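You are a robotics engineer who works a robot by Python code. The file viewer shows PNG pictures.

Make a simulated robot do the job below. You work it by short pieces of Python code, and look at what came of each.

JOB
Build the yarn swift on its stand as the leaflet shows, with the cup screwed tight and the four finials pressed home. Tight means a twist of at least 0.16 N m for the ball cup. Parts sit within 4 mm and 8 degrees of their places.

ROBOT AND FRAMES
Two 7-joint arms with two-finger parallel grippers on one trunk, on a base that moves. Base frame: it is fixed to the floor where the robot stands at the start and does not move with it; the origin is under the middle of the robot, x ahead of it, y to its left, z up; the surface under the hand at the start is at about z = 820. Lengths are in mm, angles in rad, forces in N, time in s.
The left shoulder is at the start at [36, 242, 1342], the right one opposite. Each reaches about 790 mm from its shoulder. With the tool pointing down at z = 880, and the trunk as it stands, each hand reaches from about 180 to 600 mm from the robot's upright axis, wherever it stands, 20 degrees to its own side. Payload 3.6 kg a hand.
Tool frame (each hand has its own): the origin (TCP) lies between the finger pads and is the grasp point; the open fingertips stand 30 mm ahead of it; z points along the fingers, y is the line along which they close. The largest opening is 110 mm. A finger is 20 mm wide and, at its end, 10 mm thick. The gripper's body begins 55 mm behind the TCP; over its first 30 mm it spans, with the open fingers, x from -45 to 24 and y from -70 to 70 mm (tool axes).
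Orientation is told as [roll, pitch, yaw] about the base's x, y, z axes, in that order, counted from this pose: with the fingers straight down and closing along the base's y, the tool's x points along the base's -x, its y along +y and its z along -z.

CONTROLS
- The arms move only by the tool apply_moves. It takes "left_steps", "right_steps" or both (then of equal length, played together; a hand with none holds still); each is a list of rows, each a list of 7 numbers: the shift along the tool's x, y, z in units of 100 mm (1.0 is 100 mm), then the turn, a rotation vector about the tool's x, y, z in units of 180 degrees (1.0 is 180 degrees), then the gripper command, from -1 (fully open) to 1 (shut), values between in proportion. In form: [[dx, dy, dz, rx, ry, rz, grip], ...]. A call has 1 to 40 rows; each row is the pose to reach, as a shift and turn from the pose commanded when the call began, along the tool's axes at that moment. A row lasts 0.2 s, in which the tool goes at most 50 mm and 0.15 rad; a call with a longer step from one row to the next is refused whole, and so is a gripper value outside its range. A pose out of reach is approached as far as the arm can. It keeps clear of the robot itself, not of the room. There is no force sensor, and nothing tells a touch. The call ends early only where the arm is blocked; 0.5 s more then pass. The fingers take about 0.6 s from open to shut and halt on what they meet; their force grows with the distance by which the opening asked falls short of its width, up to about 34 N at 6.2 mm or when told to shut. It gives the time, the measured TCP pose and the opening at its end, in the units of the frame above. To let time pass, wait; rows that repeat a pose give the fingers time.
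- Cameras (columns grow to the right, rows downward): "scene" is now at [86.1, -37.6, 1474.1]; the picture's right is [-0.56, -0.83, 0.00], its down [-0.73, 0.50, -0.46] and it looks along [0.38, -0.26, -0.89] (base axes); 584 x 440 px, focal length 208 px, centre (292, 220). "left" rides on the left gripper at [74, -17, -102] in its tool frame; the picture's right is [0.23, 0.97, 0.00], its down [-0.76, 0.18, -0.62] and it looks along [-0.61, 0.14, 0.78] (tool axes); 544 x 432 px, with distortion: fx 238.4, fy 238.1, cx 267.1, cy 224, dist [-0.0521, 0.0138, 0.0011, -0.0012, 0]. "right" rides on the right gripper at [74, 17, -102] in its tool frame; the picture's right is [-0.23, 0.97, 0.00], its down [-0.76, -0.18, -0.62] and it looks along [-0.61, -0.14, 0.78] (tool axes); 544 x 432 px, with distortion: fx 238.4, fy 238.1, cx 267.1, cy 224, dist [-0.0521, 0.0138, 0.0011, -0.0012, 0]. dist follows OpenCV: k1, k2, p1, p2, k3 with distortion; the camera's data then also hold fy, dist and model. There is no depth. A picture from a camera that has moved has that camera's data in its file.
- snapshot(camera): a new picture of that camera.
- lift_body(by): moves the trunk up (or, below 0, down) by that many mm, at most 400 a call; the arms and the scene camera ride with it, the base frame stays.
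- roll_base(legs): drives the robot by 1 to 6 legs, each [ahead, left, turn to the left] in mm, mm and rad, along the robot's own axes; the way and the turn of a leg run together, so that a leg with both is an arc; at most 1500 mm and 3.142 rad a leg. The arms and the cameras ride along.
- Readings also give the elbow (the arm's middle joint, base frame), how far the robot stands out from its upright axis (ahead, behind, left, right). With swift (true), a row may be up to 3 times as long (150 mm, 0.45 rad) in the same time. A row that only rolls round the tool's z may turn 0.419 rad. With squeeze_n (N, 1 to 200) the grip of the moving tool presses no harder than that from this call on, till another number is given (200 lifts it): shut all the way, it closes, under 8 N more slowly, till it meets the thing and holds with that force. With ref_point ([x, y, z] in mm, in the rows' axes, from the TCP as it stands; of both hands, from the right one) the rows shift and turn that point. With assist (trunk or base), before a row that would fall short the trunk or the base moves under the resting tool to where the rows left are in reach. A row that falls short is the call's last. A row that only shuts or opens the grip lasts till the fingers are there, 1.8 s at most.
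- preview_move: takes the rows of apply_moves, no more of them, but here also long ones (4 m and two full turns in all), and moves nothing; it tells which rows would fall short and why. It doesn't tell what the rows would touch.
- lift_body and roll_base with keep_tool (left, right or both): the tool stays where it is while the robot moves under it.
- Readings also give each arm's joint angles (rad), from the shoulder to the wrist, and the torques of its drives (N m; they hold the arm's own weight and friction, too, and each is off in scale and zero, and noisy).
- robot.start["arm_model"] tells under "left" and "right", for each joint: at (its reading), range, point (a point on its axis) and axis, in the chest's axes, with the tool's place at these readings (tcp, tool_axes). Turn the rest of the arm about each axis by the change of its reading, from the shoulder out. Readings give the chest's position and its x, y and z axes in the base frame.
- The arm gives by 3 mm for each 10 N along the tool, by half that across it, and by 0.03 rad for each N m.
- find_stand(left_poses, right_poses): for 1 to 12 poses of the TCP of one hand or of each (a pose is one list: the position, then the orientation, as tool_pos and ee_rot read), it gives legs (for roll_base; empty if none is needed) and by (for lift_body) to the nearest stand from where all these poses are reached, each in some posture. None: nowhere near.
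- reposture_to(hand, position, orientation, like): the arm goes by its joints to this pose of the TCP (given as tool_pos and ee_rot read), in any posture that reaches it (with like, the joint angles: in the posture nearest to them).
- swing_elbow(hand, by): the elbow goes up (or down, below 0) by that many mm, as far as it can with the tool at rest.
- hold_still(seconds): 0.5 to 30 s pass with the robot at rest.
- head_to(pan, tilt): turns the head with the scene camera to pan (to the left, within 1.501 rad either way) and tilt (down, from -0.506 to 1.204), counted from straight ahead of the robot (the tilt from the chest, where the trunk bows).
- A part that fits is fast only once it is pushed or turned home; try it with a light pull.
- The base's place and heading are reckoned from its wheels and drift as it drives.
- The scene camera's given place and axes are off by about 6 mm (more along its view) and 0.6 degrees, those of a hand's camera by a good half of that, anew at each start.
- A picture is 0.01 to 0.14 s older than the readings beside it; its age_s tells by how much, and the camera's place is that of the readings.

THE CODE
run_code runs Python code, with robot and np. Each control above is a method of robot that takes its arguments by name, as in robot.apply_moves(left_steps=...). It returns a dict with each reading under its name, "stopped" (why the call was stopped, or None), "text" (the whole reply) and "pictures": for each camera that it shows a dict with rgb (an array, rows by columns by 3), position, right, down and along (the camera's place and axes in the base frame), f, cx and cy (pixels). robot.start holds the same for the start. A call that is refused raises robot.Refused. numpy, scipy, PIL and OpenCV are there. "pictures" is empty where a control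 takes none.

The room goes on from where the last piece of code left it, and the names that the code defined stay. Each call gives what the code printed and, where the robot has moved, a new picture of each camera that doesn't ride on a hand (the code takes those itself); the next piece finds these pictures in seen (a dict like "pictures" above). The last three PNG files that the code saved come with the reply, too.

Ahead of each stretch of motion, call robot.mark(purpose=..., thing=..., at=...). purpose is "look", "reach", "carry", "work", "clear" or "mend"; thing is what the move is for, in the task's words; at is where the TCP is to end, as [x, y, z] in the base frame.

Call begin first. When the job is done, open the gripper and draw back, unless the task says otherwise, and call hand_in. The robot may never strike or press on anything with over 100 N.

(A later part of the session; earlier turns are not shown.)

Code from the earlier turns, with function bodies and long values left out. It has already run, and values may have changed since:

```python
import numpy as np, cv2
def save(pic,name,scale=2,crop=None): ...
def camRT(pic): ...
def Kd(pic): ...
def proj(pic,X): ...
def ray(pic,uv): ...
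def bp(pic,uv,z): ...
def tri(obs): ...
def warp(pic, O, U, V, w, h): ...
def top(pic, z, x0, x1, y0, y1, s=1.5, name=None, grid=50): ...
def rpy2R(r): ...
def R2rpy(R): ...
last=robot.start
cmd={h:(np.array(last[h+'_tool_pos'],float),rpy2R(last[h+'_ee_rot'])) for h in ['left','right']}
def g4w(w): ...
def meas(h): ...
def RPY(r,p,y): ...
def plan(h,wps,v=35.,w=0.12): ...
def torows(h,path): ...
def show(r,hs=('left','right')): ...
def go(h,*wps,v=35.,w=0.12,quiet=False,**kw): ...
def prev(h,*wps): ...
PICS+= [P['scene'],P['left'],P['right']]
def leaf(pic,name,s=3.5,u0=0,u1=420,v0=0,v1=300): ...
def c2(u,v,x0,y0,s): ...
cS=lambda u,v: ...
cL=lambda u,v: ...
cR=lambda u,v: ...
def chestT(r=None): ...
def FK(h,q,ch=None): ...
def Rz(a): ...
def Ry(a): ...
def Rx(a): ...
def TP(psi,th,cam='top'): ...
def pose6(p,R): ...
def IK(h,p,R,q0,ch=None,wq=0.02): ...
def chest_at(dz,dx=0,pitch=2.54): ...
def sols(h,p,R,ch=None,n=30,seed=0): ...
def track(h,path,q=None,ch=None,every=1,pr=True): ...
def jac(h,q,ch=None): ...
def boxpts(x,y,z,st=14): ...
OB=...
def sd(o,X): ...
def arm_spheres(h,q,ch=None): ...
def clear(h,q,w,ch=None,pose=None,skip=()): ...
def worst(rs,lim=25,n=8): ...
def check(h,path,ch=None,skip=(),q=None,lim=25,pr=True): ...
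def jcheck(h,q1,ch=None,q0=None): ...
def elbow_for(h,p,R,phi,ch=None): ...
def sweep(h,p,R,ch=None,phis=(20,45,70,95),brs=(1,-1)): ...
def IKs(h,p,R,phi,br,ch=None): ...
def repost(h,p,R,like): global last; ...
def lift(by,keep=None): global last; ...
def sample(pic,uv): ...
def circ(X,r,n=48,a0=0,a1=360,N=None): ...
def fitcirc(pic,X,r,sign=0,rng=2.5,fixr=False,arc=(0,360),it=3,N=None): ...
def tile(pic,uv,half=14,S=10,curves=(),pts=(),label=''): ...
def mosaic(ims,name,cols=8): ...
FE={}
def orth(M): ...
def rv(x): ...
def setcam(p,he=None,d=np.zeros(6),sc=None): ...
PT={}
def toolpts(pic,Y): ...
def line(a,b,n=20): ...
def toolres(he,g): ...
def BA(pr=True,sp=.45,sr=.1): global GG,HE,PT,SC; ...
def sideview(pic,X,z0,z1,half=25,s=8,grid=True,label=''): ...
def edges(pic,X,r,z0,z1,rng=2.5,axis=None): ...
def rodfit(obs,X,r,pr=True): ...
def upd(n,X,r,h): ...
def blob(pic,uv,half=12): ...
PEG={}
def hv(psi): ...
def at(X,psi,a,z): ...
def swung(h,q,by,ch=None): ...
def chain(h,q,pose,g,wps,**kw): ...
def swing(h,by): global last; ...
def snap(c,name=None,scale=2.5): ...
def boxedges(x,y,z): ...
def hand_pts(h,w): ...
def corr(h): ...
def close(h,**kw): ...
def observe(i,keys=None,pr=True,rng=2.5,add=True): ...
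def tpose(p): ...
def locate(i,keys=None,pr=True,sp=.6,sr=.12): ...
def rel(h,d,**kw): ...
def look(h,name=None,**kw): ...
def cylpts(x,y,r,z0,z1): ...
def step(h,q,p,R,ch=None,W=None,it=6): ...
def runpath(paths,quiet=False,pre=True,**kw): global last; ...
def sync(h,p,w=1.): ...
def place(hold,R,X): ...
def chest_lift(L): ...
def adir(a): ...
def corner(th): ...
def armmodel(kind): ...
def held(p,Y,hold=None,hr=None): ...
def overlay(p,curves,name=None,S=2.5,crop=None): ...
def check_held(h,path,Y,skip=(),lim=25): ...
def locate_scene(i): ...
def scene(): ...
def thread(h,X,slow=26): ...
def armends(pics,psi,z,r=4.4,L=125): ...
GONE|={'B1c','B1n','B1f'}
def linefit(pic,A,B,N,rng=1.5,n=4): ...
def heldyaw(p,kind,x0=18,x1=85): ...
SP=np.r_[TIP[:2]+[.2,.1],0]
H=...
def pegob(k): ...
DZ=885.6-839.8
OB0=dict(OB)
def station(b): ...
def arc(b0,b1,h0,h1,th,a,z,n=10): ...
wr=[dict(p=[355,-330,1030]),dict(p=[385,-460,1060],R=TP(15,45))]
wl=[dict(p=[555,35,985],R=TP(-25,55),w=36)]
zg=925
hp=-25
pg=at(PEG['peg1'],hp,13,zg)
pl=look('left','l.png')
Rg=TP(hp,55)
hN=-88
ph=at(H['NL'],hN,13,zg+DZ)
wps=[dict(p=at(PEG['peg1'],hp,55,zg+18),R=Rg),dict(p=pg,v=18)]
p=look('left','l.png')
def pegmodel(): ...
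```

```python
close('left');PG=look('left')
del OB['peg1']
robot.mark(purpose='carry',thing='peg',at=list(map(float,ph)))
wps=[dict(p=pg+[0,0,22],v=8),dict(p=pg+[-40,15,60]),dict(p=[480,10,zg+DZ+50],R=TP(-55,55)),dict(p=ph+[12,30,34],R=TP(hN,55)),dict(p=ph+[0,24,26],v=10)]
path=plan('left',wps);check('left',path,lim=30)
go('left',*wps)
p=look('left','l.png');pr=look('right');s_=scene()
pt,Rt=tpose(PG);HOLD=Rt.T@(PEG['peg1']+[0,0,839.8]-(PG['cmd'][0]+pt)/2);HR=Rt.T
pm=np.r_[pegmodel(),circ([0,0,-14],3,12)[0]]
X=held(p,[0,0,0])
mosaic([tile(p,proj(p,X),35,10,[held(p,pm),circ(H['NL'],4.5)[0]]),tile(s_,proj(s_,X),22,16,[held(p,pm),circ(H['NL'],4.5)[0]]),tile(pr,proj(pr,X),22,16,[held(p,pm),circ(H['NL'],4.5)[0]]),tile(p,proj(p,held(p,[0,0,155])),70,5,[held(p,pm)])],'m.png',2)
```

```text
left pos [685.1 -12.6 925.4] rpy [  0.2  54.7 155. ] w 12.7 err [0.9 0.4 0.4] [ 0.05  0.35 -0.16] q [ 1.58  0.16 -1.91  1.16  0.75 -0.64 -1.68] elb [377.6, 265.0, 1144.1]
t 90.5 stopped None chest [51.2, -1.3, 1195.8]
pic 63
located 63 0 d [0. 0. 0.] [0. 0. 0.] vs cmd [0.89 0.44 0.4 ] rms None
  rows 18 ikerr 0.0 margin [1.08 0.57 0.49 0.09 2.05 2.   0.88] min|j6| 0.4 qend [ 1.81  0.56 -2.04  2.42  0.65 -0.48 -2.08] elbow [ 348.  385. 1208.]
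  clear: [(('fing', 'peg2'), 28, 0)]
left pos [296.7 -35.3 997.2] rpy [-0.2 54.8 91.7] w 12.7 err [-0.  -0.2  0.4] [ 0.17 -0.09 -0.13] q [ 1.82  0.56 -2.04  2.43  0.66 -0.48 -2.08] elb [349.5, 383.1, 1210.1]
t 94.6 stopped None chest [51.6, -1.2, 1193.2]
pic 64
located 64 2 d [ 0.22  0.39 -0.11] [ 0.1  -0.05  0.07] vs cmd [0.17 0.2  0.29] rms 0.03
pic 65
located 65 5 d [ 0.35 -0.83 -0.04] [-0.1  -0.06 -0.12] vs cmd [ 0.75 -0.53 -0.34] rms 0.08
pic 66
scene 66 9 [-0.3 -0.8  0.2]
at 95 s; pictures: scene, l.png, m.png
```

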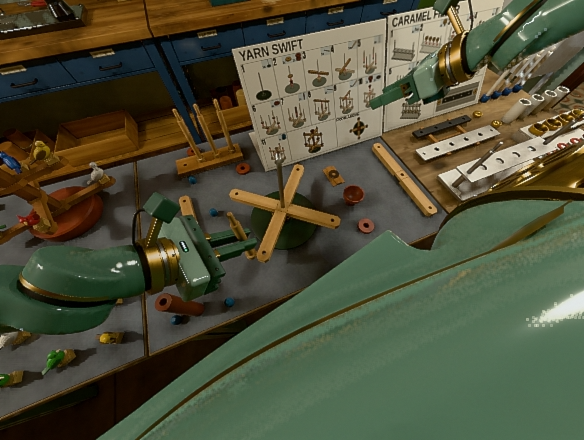

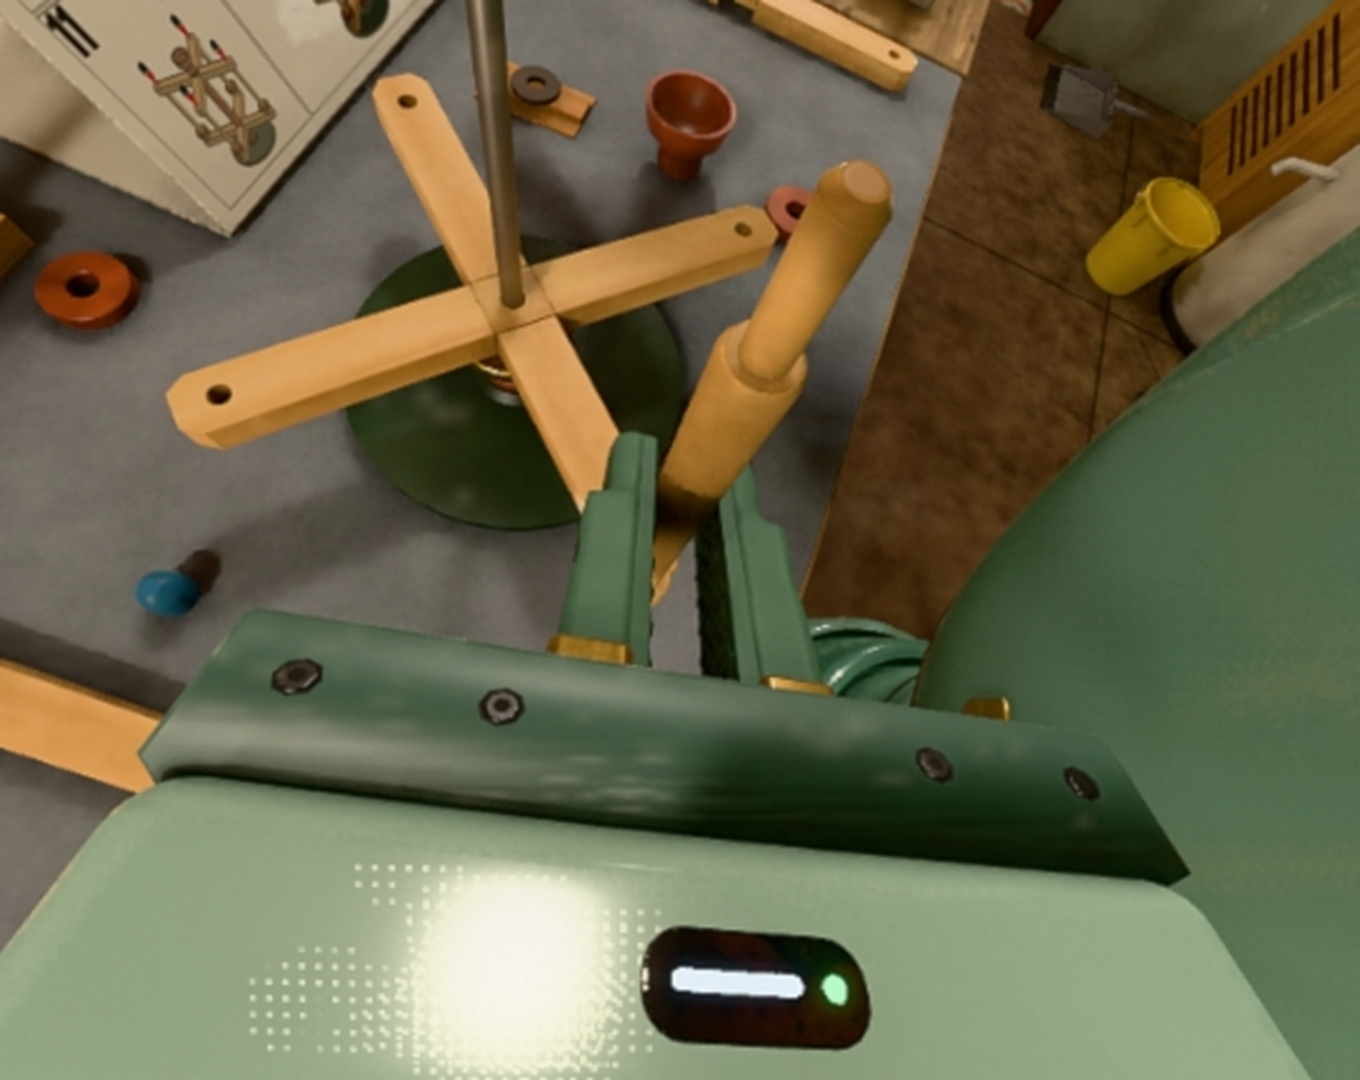

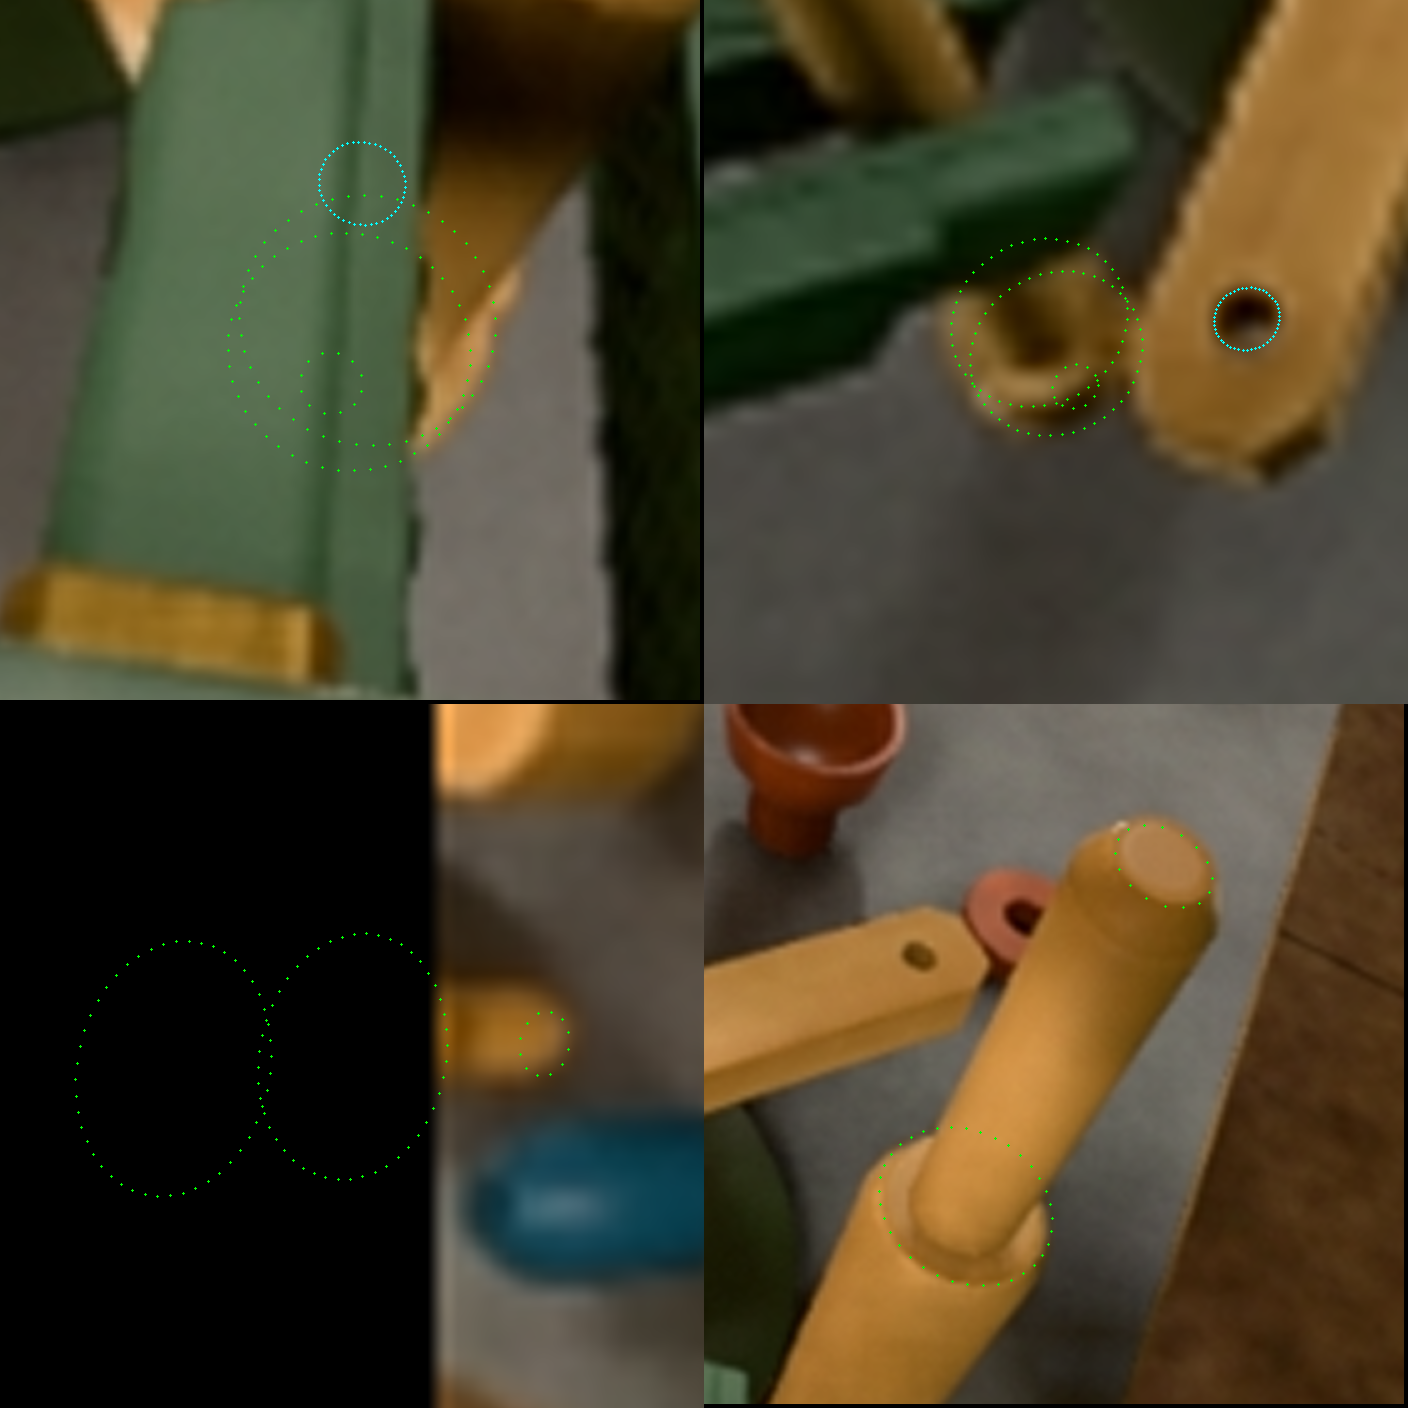

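```python
def setcross(b):
    """b: bearing of the far left hole"""
    global H,BEAR
    BEAR=b;c=np.r_[CC[:2],885.6]
    H={'FL':c+hv(b)*125,'NL':c+hv(b+90)*125,'NR':c+hv(b+180)*125,'FR':c+hv(b+270)*125}
    for k in H: PT['h'+k]=H[k];FE['h'+k]=(885.6,4.5,1)
    OB['LA']=('cap',H['NL'][:2],H['FR'][:2],17,869,886);OB['LB']=('cap',H['FL'][:2],H['NR'][:2],17,869,886)
CC=np.array([373.65,-171.1]);setcross(37.68)
GONE.add('cup')
locate(64);p=PICS[64];locate_scene(66);s_=PICS[66]
X=held(p,[0,0,0]);tipX=held(p,[0,0,-15]);ax=held(p,[0,0,100])-X;print('tip',tipX,'axis',ax/100)
Xs,r2,rms=fitcirc(s_,held(p,[0,0,11]),11,0,1.5,arc=(60,180),fixr=True);print('scene collar',Xs-held(p,[0,0,11]),rms)
d=H['NL']+[0,0,4]-tipX
go('left',rel('left',d*[.75,.75,.3]),rel('left',d,v=5))
def pegviews(hole):
    global p,s_,pr
    p=look('left');pr=look('right');s_=scene();X=held(p,[0,0,-15]);print('tip-hole',np.round(X-hole,2))
    c=[held(p,pm),circ(hole,4.5)[0]]
    mosaic([tile(p,proj(p,hole),30,8.4,c),tile(s_,proj(s_,hole),14,18,c),tile(pr,proj(pr,hole),18,14,c)],'m.png',3);return X
pm=np.r_[pegmodel(),circ([0,0,-15],2.5,12)[0]]
X=pegviews(H['NL'])
```

```text
located 64 5 d [ 0.77  0.4  -0.3 ] [ 0.07 -0.01  0.05] vs cmd [0.72 0.21 0.1 ] rms 0.1
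scene 66 12 [-0.4 -1.   0.1]
tip [297.92386688 -47.75432222 896.52618105] axis [-0.00381534  0.00157997  0.99999147]
scene collar [0.50713748 0.93388841 0.        ] 0.16450949305781384
left pos [297.2 -60.  989.9] rpy [-0.1 54.8 91.8] w 12.7 err [ 1.1 -0.5  0. ] [ 0.23 -0.03 -0.11] q [ 1.78  0.47 -2.    2.38  0.65 -0.54 -2.03] elb [360.4, 359.0, 1196.3]
t 95.7 stopped None chest [51.8, -1.3, 1193.2]
pic 67
located 67 6 d [0.13 1.17 0.36] [ 0.03 -0.03  0.07] vs cmd [1.26 0.7  0.39] rms 0.07
pic 68
located 68 8 d [-0.86 -1.33  0.47] [-0.07  0.03  0.02] vs cmd [ 1.14 -0.83 -0.83] rms 0.1
pic 69
scene 69 10 [-0.2 -0.9  0.2]
tip-hole [0.46 0.51 4.28]
at 96 s; pictures: scene, m.png
```

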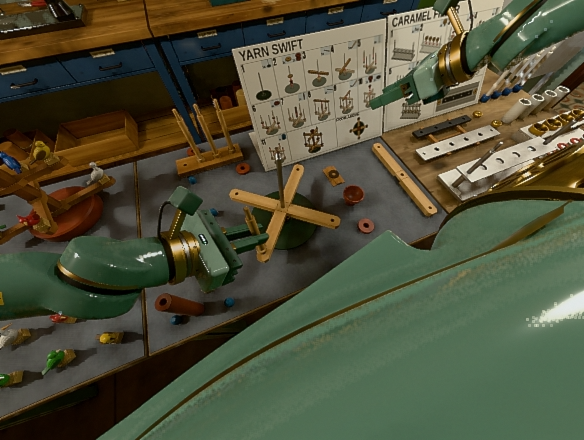

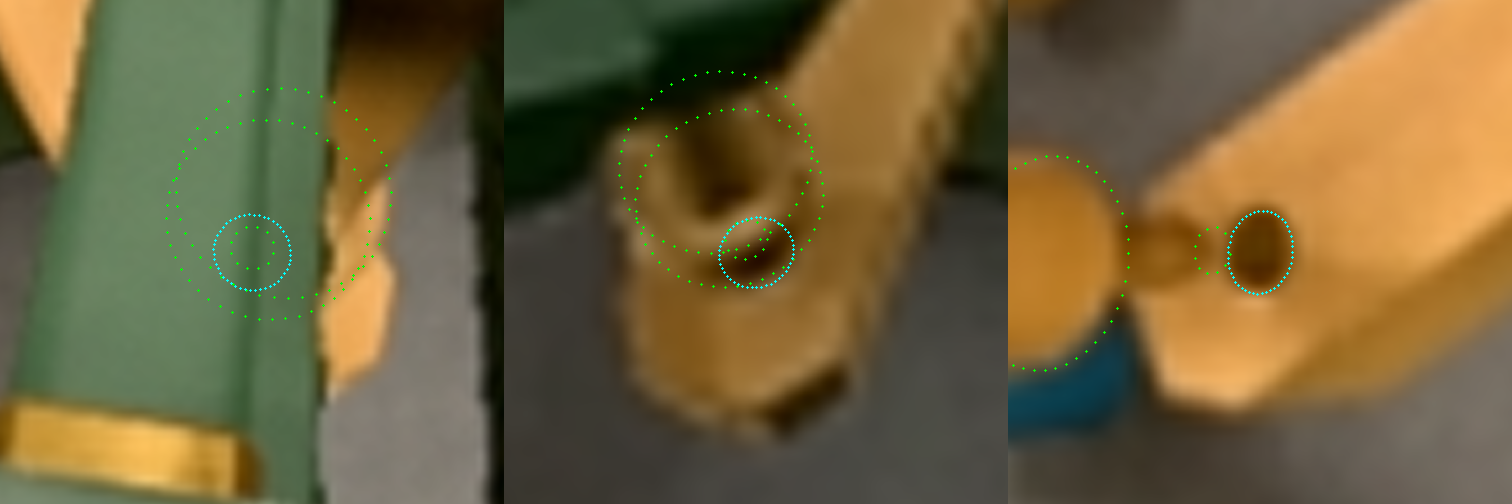

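```python
HOLD=HOLD+tpose(p)[1].T@np.array([.1,.8,0])
go('left',rel('left',[-.5,-1.3,-2]),rel('left',[-.5,-1.3,-12],v=4))
X=pegviews(H['NL'])
```

```text
left pos [295.5 -59.7 976.9] rpy [-0.1 54.9 91.8] w 12.7 err [-0.1  1.1 -1. ] [ 0.11 -0.03 -0.11] q [ 1.73  0.47 -2.01  2.36  0.62 -0.54 -2.04] elb [361.4, 355.4, 1182.1]
t 96.8 stopped None chest [51.8, -1.2, 1193.2]
pic 70
located 70 6 d [ 0.78 -0.35  0.6 ] [ 0.05 -0.09  0.05] vs cmd [ 0.71  0.78 -0.38] rms 0.1
pic 71
located 71 7 d [-0.93 -1.31  0.34] [-0.04  0.02  0.02] vs cmd [ 1.07 -0.71 -0.86] rms 0.09
pic 72
scene 72 10 [-0.5 -0.7  0. ]
tip-hole [-0.38 -0.08 -8.46]
at 97 s; pictures: scene, m.png
```

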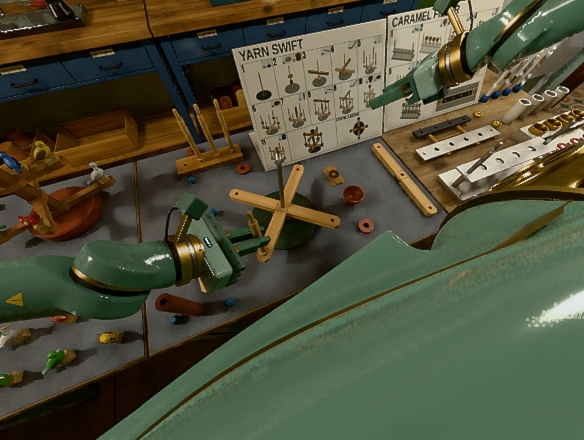

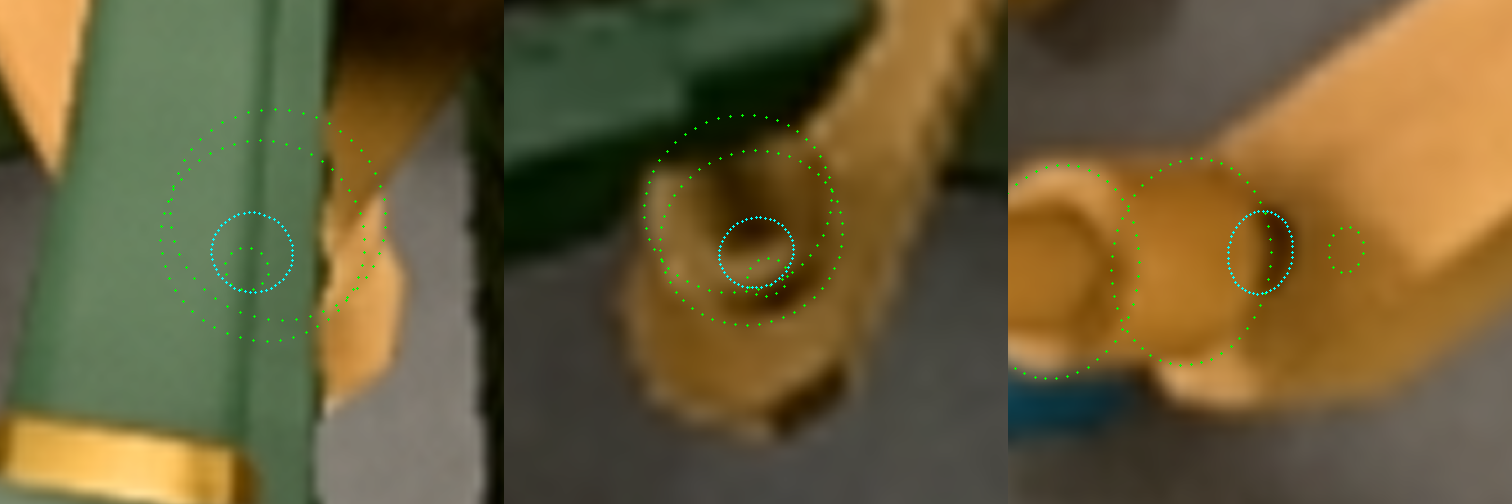

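```python
go('left',rel('left',[.1,0,-7.1],v=3))
X=pegviews(H['NL'])
p1=cmd['left'][0].copy();pb=p1-hv(hN)*36+[6,0,12]
robot.mark(purpose='clear',thing='peg',at=list(map(float,pb)))
go('left',dict(w=34,n=3),dict(p=pb,v=20))
p=look('left','l.png');pr=look('right');s_=scene()
ims=[sideview(q_,H['NL'],865,1065,18,5.5) for q_ in (p,s_,pr)]
mosaic(ims,'m2.png')
```

```text
left pos [296.1 -60.1 970. ] rpy [-0.2 54.9 91.7] w 12.7 err [ 0.4  0.7 -0.8] [ 0.11 -0.1  -0.13] q [ 1.71  0.47 -2.01  2.35  0.6  -0.54 -2.04] elb [362.7, 357.2, 1180.4]
t 97.7 stopped None chest [51.8, -1.2, 1193.2]
pic 73
located 73 6 d [ 0.31 -0.2   0.85] [-0.01 -0.11  0.03] vs cmd [0.75 0.52 0.07] rms 0.12
pic 74
located 74 7 d [-0.93 -1.27  0.31] [-0.04  0.01  0.02] vs cmd [ 1.07 -0.67 -0.89] rms 0.11
pic 75
scene 75 11 [-0.8 -0.8  0.1]
tip-hole [ -0.11  -0.43 -15.1 ]
left pos [300.2 -24.3 983.2] rpy [-0.1 54.9 91.8] w 33.5 err [-0.2  0.5  0.4] [ 0.11 -0.03 -0.11] q [ 1.81  0.59 -2.09  2.42  0.6  -0.44 -2.1 ] elb [344.2, 397.2, 1200.4]
t 99.6 stopped None chest [51.7, -1.3, 1193.2]
pic 76
located 76 6 d [-0.1   0.93  0.19] [ 0.08 -0.06  0.08] vs cmd [-0.31  1.47  0.61] rms 0.09
pic 77
located 77 7 d [-0.94 -0.95  0.35] [-0.04 -0.01  0.04] vs cmd [ 0.66 -0.35 -0.65] rms 0.11
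pic 78
scene 78 12 [-0.9 -0.4  0.2]
at 100 s; pictures: scene, m.png, l.png, m2.png
```

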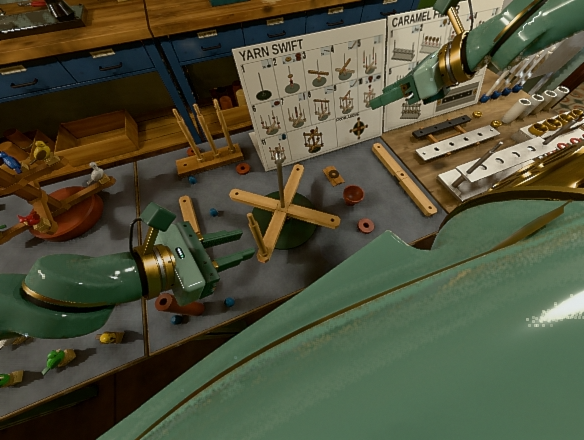

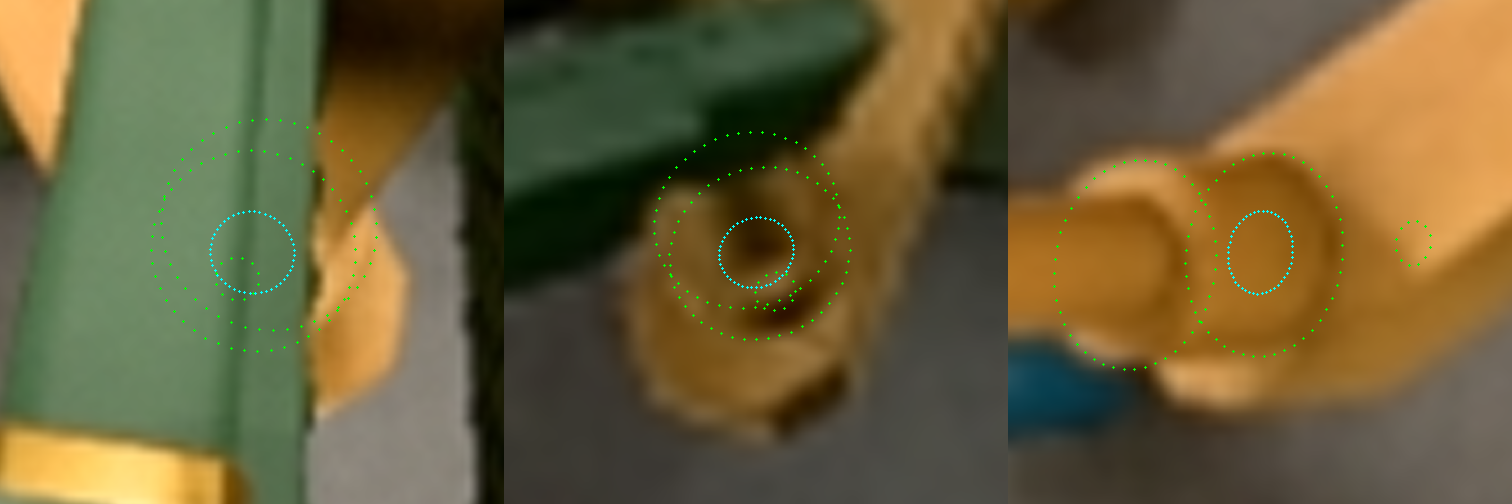

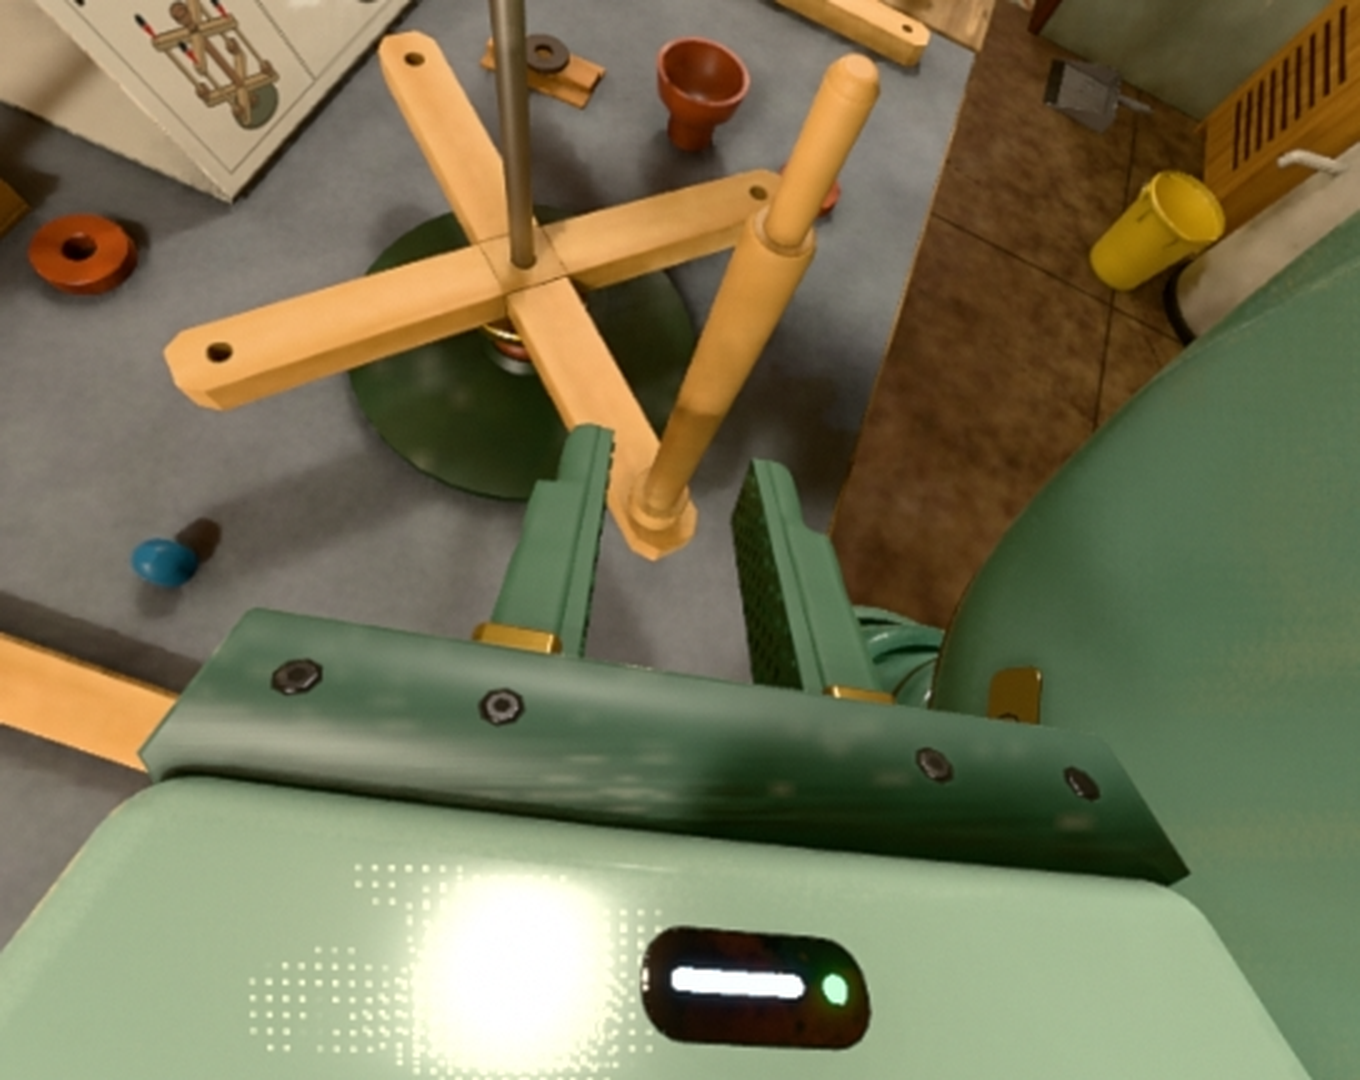

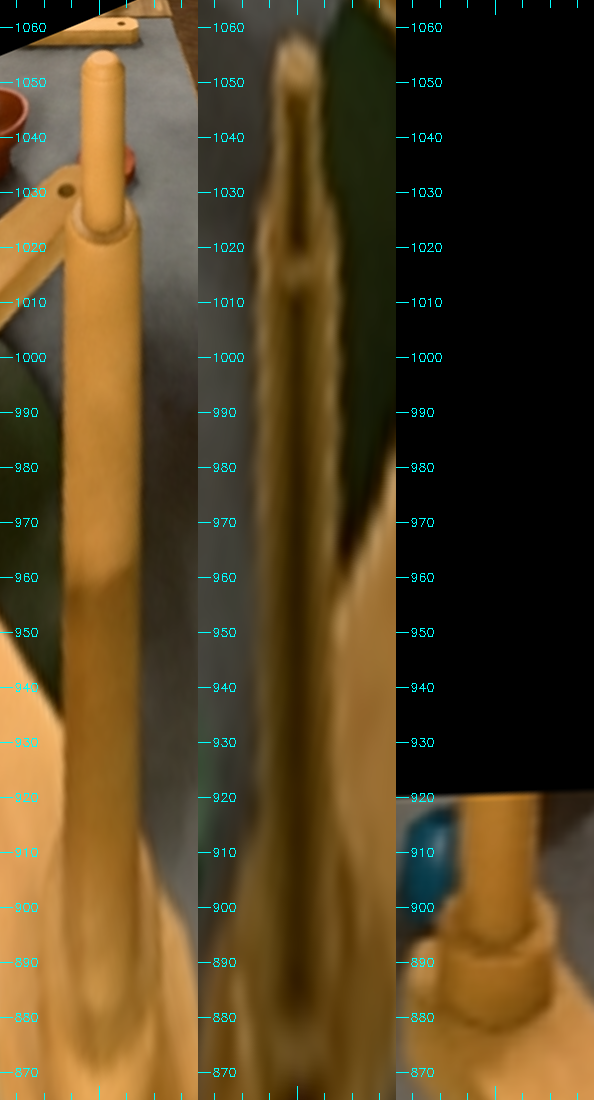

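```python
pegob('NL');GONE.add('hNL')
def peg_fetch(k,hp,via,hole='FL',hh=-50,zg=925,extra=()):
    global PG,HOLD,HR,ph
    Rg=TP(hp,55);pg=at(PEG[k],hp,13,zg)
    wps=list(via)+[dict(p=at(PEG[k],hp,58,zg+18),R=Rg,w=36),dict(p=pg,v=18)]
    check('left',plan('left',wps),lim=30)
    robot.mark(purpose='reach',thing='peg',at=list(map(float,pg)))
    go('left',*wps)
    p=look('left');pt,Rt=tpose(p)
    o=[edges(p,PEG[k],7,z0,z0+15,3)[:2] for z0 in (935,958)];print('peg lateral',np.round(o,2))
    if abs(o[1][0])>2.5 or abs(o[1][1]-7.1)>.5: save(p,'l.png',2.5);raise RuntimeError('peg not where expected')
    close('left');PG=look('left');del OB[k]
    pt,Rt=tpose(PG);pt=(PG['cmd'][0]*2+pt+p['meas'][0])/4;Rt=orth(Rt+2*PG['cmd'][1]+p['meas'][1])
    HOLD=Rt.T@(PEG[k]+[0,0,839.8]-pt);HOLD[1]=0;HR=Rt.T
    Rh=Rz(hh-hp)@Rt;ph=place(HOLD,Rh,H[hole])
    wps=[dict(p=pg+[0,0,22],v=8),dict(p=pg-hv(hp)*45+[0,0,60])]+list(extra)+[dict(p=ph+[14,8,36],R=Rh),dict(p=ph+[1,1,23],v=10),dict(p=ph+[0,0,19],v=5)]
    path=plan('left',wps);check('left',path,lim=30);check_held('left',path,boxpts((-11,11),(-11,11),(-15,168),12)@HR.T+HOLD,lim=30)
    robot.mark(purpose='carry',thing='peg',at=list(map(float,ph)))
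    go('left',*wps)
def pegviews(hole):
    global p,s_,pr
    p=look('left');pr=look('right');s_=scene();X=held(p,[0,0,-15]);print('tip-hole',np.round(X-hole,2))
    c=[held(p,pm),circ(hole,4.5)[0]]
    mosaic([tile(p,proj(p,hole),30,8.4,c),tile(s_,proj(s_,hole),14,18,c),tile(pr,proj(pr,hole),18,14,c),tile(p,proj(p,held(p,[0,0,155])),63,4,c),tile(s_,proj(s_,hole+[0,0,100]),50,5,c),tile(pr,proj(pr,hole+[0,0,40]),50,5,c)],'m.png',3);return X
peg_fetch('peg2',-28,[dict(p=[350,10,990],R=TP(-78,55)),dict(p=[520,20,985],R=TP(-40,55))])
X=pegviews(H['FL'])
```

```text
rows 15 ikerr 0.0 margin [1.12 0.47 0.47 0.11 2.1  1.95 0.91] min|j6| 0.44 qend [ 1.55  0.07 -1.86  1.1   0.77 -0.66 -1.74] elbow [ 379.  233. 1131.]
  clear: [(('fing', 'peg2'), 10, 14), (('fing', 'peg3'), 12, 14), (('fing', 'PNL'), 24, 0)]
left pos [675.3 -61.9 924.9] rpy [  0.1  54.8 152.2] w 35.7 err [ 0.7 -0.4 -0.1] [0.08 0.21 0.13] q [ 1.55  0.06 -1.86  1.09  0.78 -0.66 -1.75] elb [379.5, 234.3, 1131.3]
t 103.1 stopped None chest [52.4, -1.2, 1193.6]
pic 79
located 79 0 d [0. 0. 0.] [0. 0. 0.] vs cmd [ 0.75 -0.41 -0.1 ] rms None
peg lateral [[1.33 8.12]
 [0.05 6.8 ]]
left pos [675.8 -62.  924.6] rpy [  0.   54.8 152.2] w 13.0 err [ 1.2 -0.5 -0.4] [0.11 0.2  0.18] q [ 1.55  0.06 -1.86  1.09  0.78 -0.66 -1.75] elb [379.5, 234.3, 1131.3]
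t 103.7 stopped None chest [52.5, -1.3, 1193.6]
pic 80
located 80 1 d [-0.33  0.13 -0.18] [0.01 0.03 0.01] vs cmd [ 0.92 -0.39 -0.58] rms 0.03
  rows 13 ikerr 0.0 margin [1.26 0.48 0.71 0.49 2.03 1.87 1.25] min|j6| 0.68 qend [ 1.65  0.33 -1.82  2.02  0.73 -1.   -1.57] elbow [ 375.  315. 1166.]
  clear: [(('fing', 'peg3'), 29, 0)]
  clear: [(('held', 'rack'), -8, 0), (('held', 'LB'), 4, 12), (('held', 'table'), 12, 0), (('held', 'peg3'), 30, 0)]
left pos [465.4 -84.  989.8] rpy [  0.   54.5 130.1] w 13.0 err [0.9 1.1 0.2] [0.26 0.21 0.04] q [ 1.66  0.33 -1.83  2.01  0.74 -0.99 -1.57] elb [373.8, 314.5, 1170.6]
t 106.8 stopped None chest [52.4, -1.3, 1193.6]
pic 81
located 81 8 d [-0.46 -0.85 -1.07] [ 0.08  0.07 -0.  ] vs cmd [ 0.42  0.24 -0.9 ] rms 0.1
pic 82
located 82 7 d [-0.74 -1.47  0.31] [-0.06  0.02 -0.08] vs cmd [ 0.96 -0.77 -0.69] rms 0.09
pic 83
scene 83 14 [-0.2 -0.5  0.4]
tip-hole [-0.05  0.85  3.01]
at 107 s; pictures: scene, m.png
```

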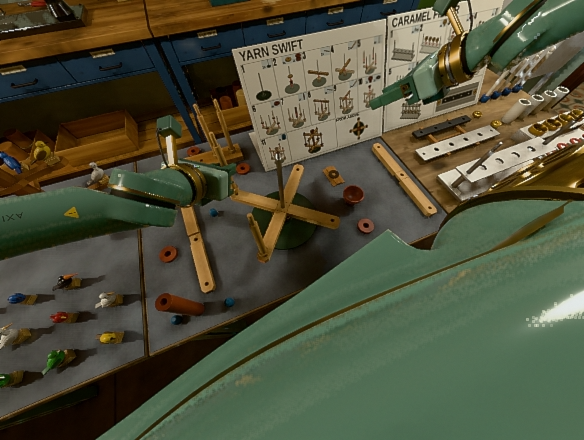

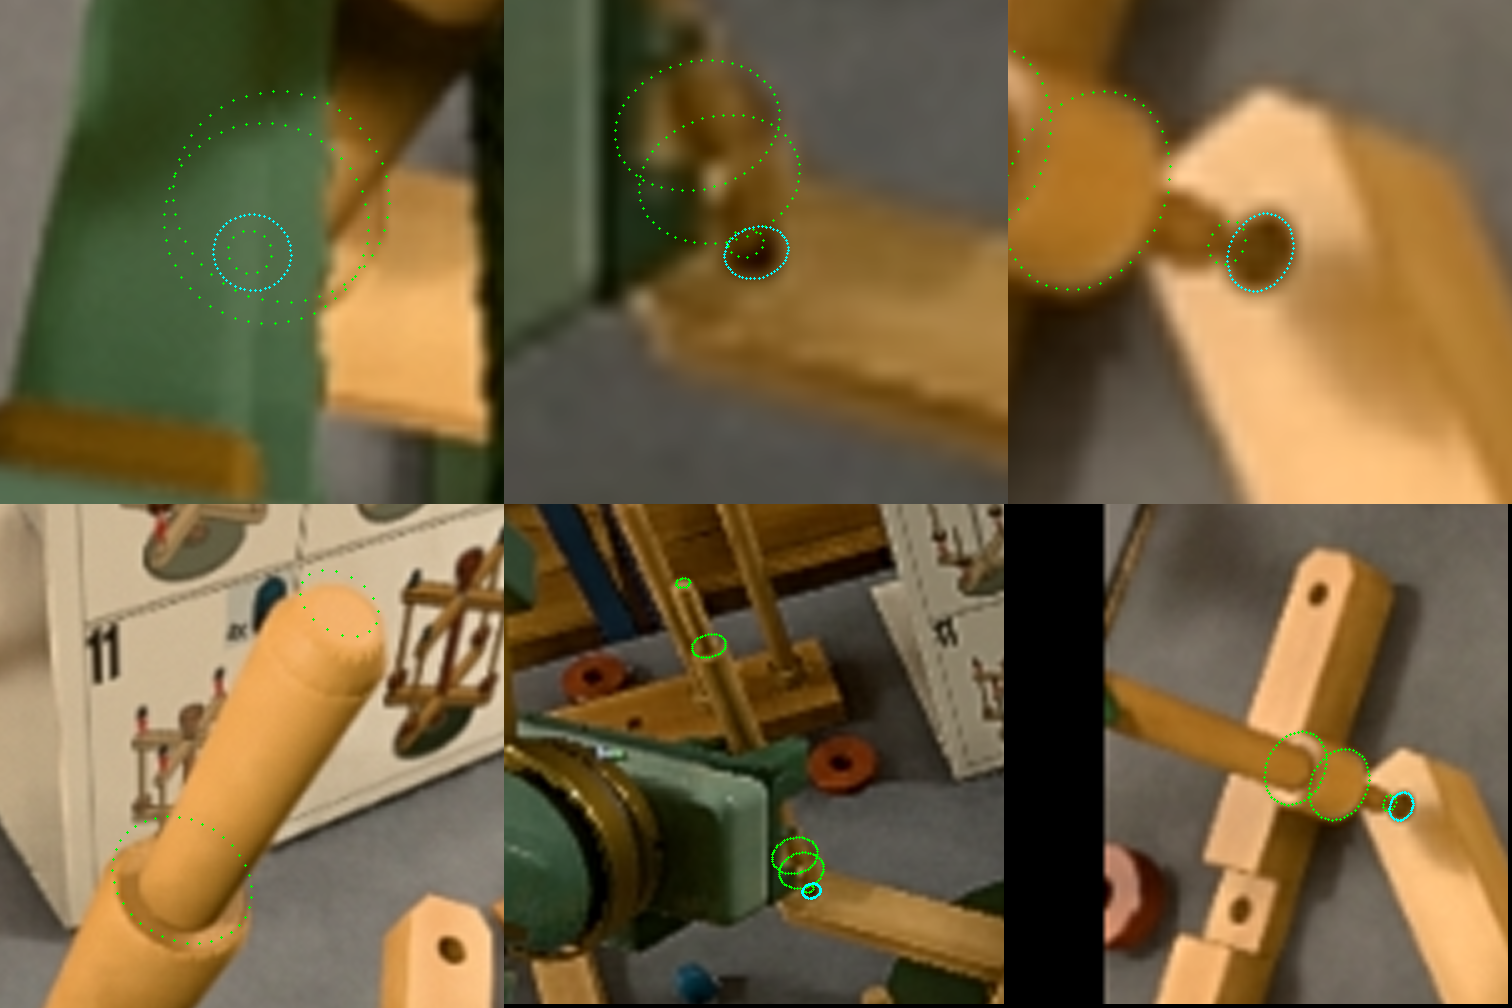

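```python
go('left',rel('left',[.3,-1.1,-1.5]),rel('left',[.3,-1.1,-10],v=4))
X=pegviews(H['FL'])
```

```text
left pos [465.2 -85.8 979.2] rpy [  0.   54.5 130.1] w 13.0 err [ 0.4  0.4 -0.4] [0.26 0.21 0.04] q [ 1.64  0.32 -1.83  2.    0.7  -0.99 -1.57] elb [373.1, 312.4, 1160.5]
t 108.5 stopped None chest [52.5, -1.4, 1193.6]
pic 84
located 84 8 d [-0.45 -0.3  -0.38] [0.1  0.05 0.  ] vs cmd [-0.07  0.09 -0.81] rms 0.09
pic 85
located 85 6 d [-0.86 -1.42  0.24] [-0.04  0.04  0.02] vs cmd [ 0.94 -0.72 -0.76] rms 0.09
pic 86
scene 86 13 [-0.5 -0.7  0.7]
tip-hole [-0.21 -0.38 -6.91]
at 108 s; pictures: scene, m.png
```

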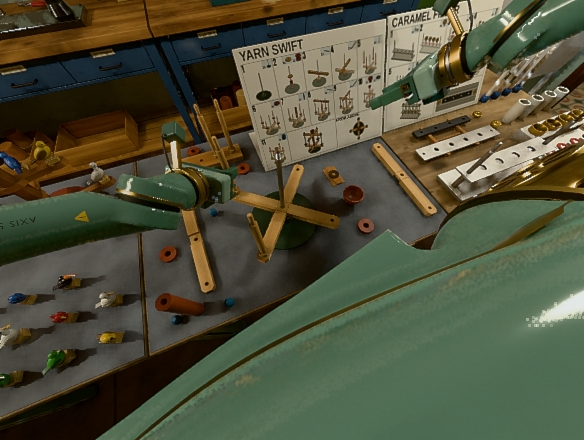

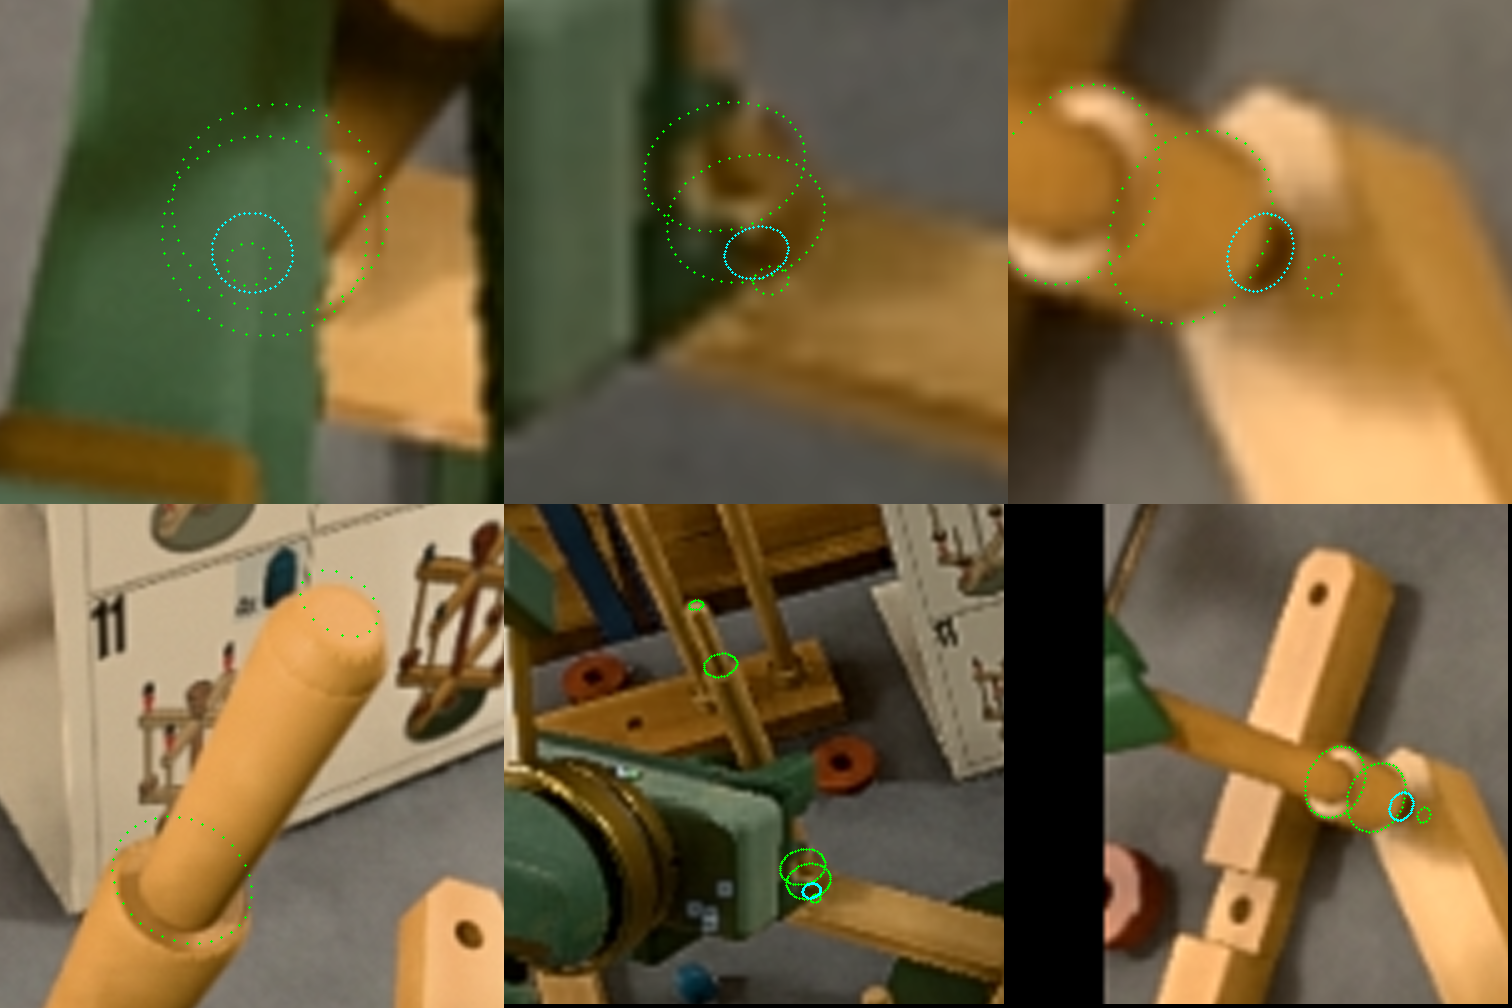

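```python
overlay(PICS[76],[circ([CC[0],CC[1],878],144,90)[0],circ([CC[0],CC[1],1054],133,90)[0],circ([CC[0],CC[1],970],133,90)[0],circ([CC[0],CC[1],1054],163,90)[0]],'m.png',S=2.2)
```

```text
at 108 s; pictures: m.png
```

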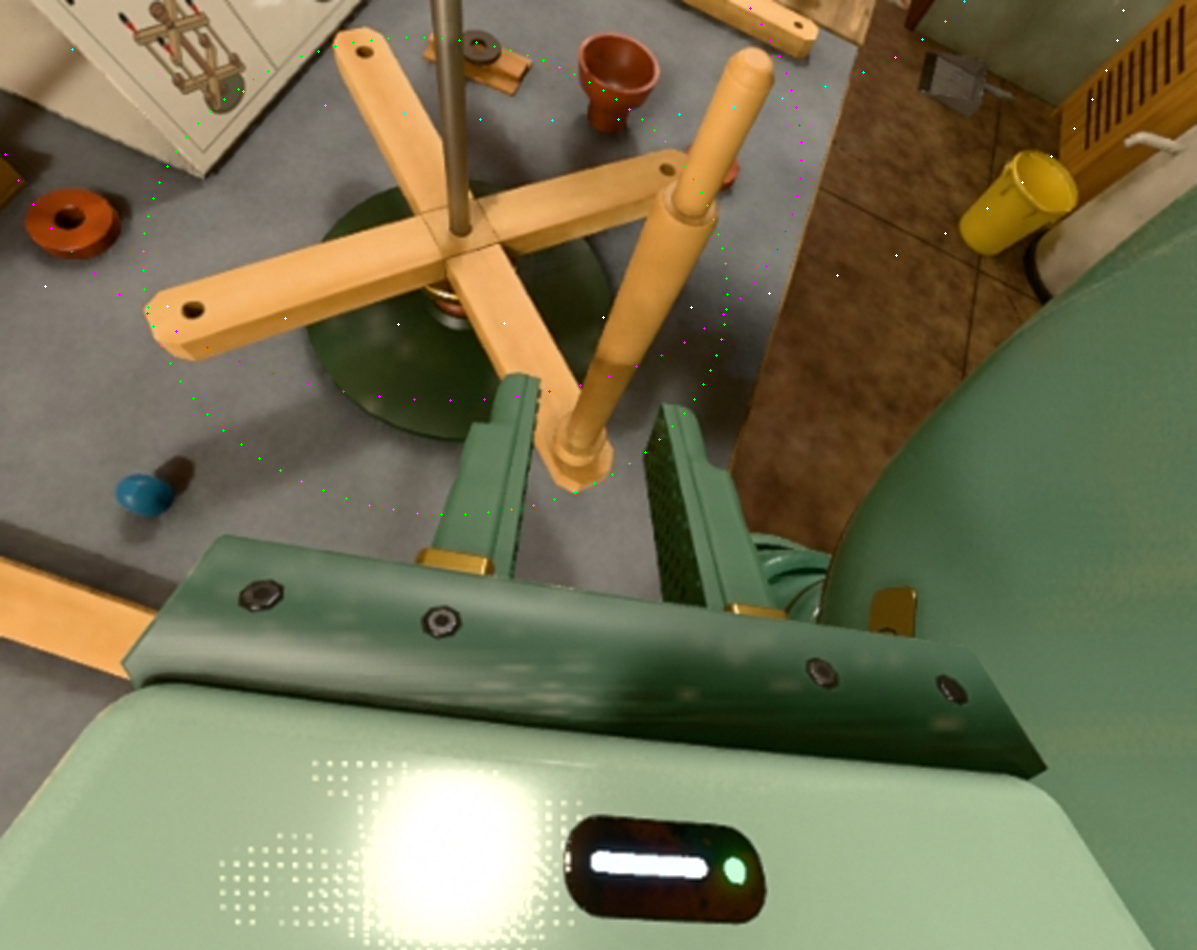

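```python
def dragpath(hold,Rnow,b0,b1,dh,z,bias0,bias1,n=15):
    out=[]
    for i in range(1,n+1):
        u=i/n;s=0.6*(1-np.cos(np.pi*u))/2+0.4*u
        R=Rz(dh*s)@Rnow;X=np.r_[CC[:2],z]+hv(b0+(b1-b0)*s)*125
        out.append(dict(p=place(hold,R,X)-(np.array(bias0)*(1-s)+np.array(bias1)*s),R=R,v=50,wr=.15))
    return out
Rn=cmd['left'][1]
# the point of the peg at the hole, in the tool, as it stands now
HP=Rn.T@(H['FL']+[0,0,-(X-H['FL'])[2]*-1+15]-cmd['left'][0])
print('collar underside in tool',HP,HOLD)
zc=885.6+1.0
wps=[dict(p=place(HP,Rn,np.r_[H['FL'][:2],zc]),v=4)]+dragpath(HP,Rn,BEAR,BEAR+90,-38,zc,[0,0,0],[.7,.5,.7])
print(wps[0]['p']-cmd['left'][0],wps[-1]['p'])
check('left',plan('left',wps),lim=30,skip=('PNL',))
robot.mark(purpose='work',thing='lower cross (turn it by the peg)',at=list(map(float,wps[-1]['p'])))
go('left',*wps)
GONE|={'hFL','hNL','hNR','hFR'}
p=look('left','l.png');pr=look('right');s_=scene()
c=[held(p,pm)]+[circ(H[k],4.5)[0] for k in H]
overlay(s_,c,'m.png',S=6,crop=(190,130,370,300))
for k in ('FL','FR'): print(k,[np.round(fitcirc(q_,H[k],4.5,1,3)[0]-H[k],2) for q_ in (p,pr,s_)])
print(held(p,[0,0,0])-H['NL'])
```

```text
collar underside in tool [-63.67220481  -0.47883771  58.84819712] [-62.33667632   0.          59.17401295]
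[ 0.         0.        -7.0949708] [295.66311038 -61.19091278 971.83564863]
  rows 17 ikerr 0.0 margin [1.24 0.72 0.53 0.16 2.18 1.88 1.02] min|j6| 0.54 qend [ 1.73  0.46 -2.04  2.35  0.56 -0.54 -1.98] elbow [ 364.  355. 1183.]
  clear: []
left pos [295.4 -60.1 971.1] rpy [-0.4 54.8 91.9] w 13.0 err [-0.3  1.1 -0.7] [ 0.11 -0.24  0.15] q [ 1.74  0.45 -2.04  2.35  0.54 -0.54 -1.96] elb [363.8, 352.7, 1185.1]
t 112.2 stopped None chest [52.4, -1.3, 1193.6]
pic 87
located 87 3 d [-0.08 -0.15  0.05] [-0.03 -0.03 -0.05] vs cmd [-0.35  0.94 -0.68] rms 0.04
pic 88
located 88 5 d [-0.68 -1.29  0.47] [-0.06  0.05  0.02] vs cmd [ 1.02 -0.59 -0.53] rms 0.09
pic 89
scene 89 8 [-0.3 -0.4 -0. ]
FL [array([ 1.23, -1.58,  0.  ]), array([ 2.19, -2.67,  0.  ]), array([ 1.84, -2.62,  0.  ])]
FR [array([0.16, 0.98, 0.  ]), array([0.03, 0.17, 0.  ]), array([0.01, 0.21, 0.  ])]
[-1.06446552 -0.4815637   0.50536409]
at 114 s; pictures: scene, l.png, m.png
```

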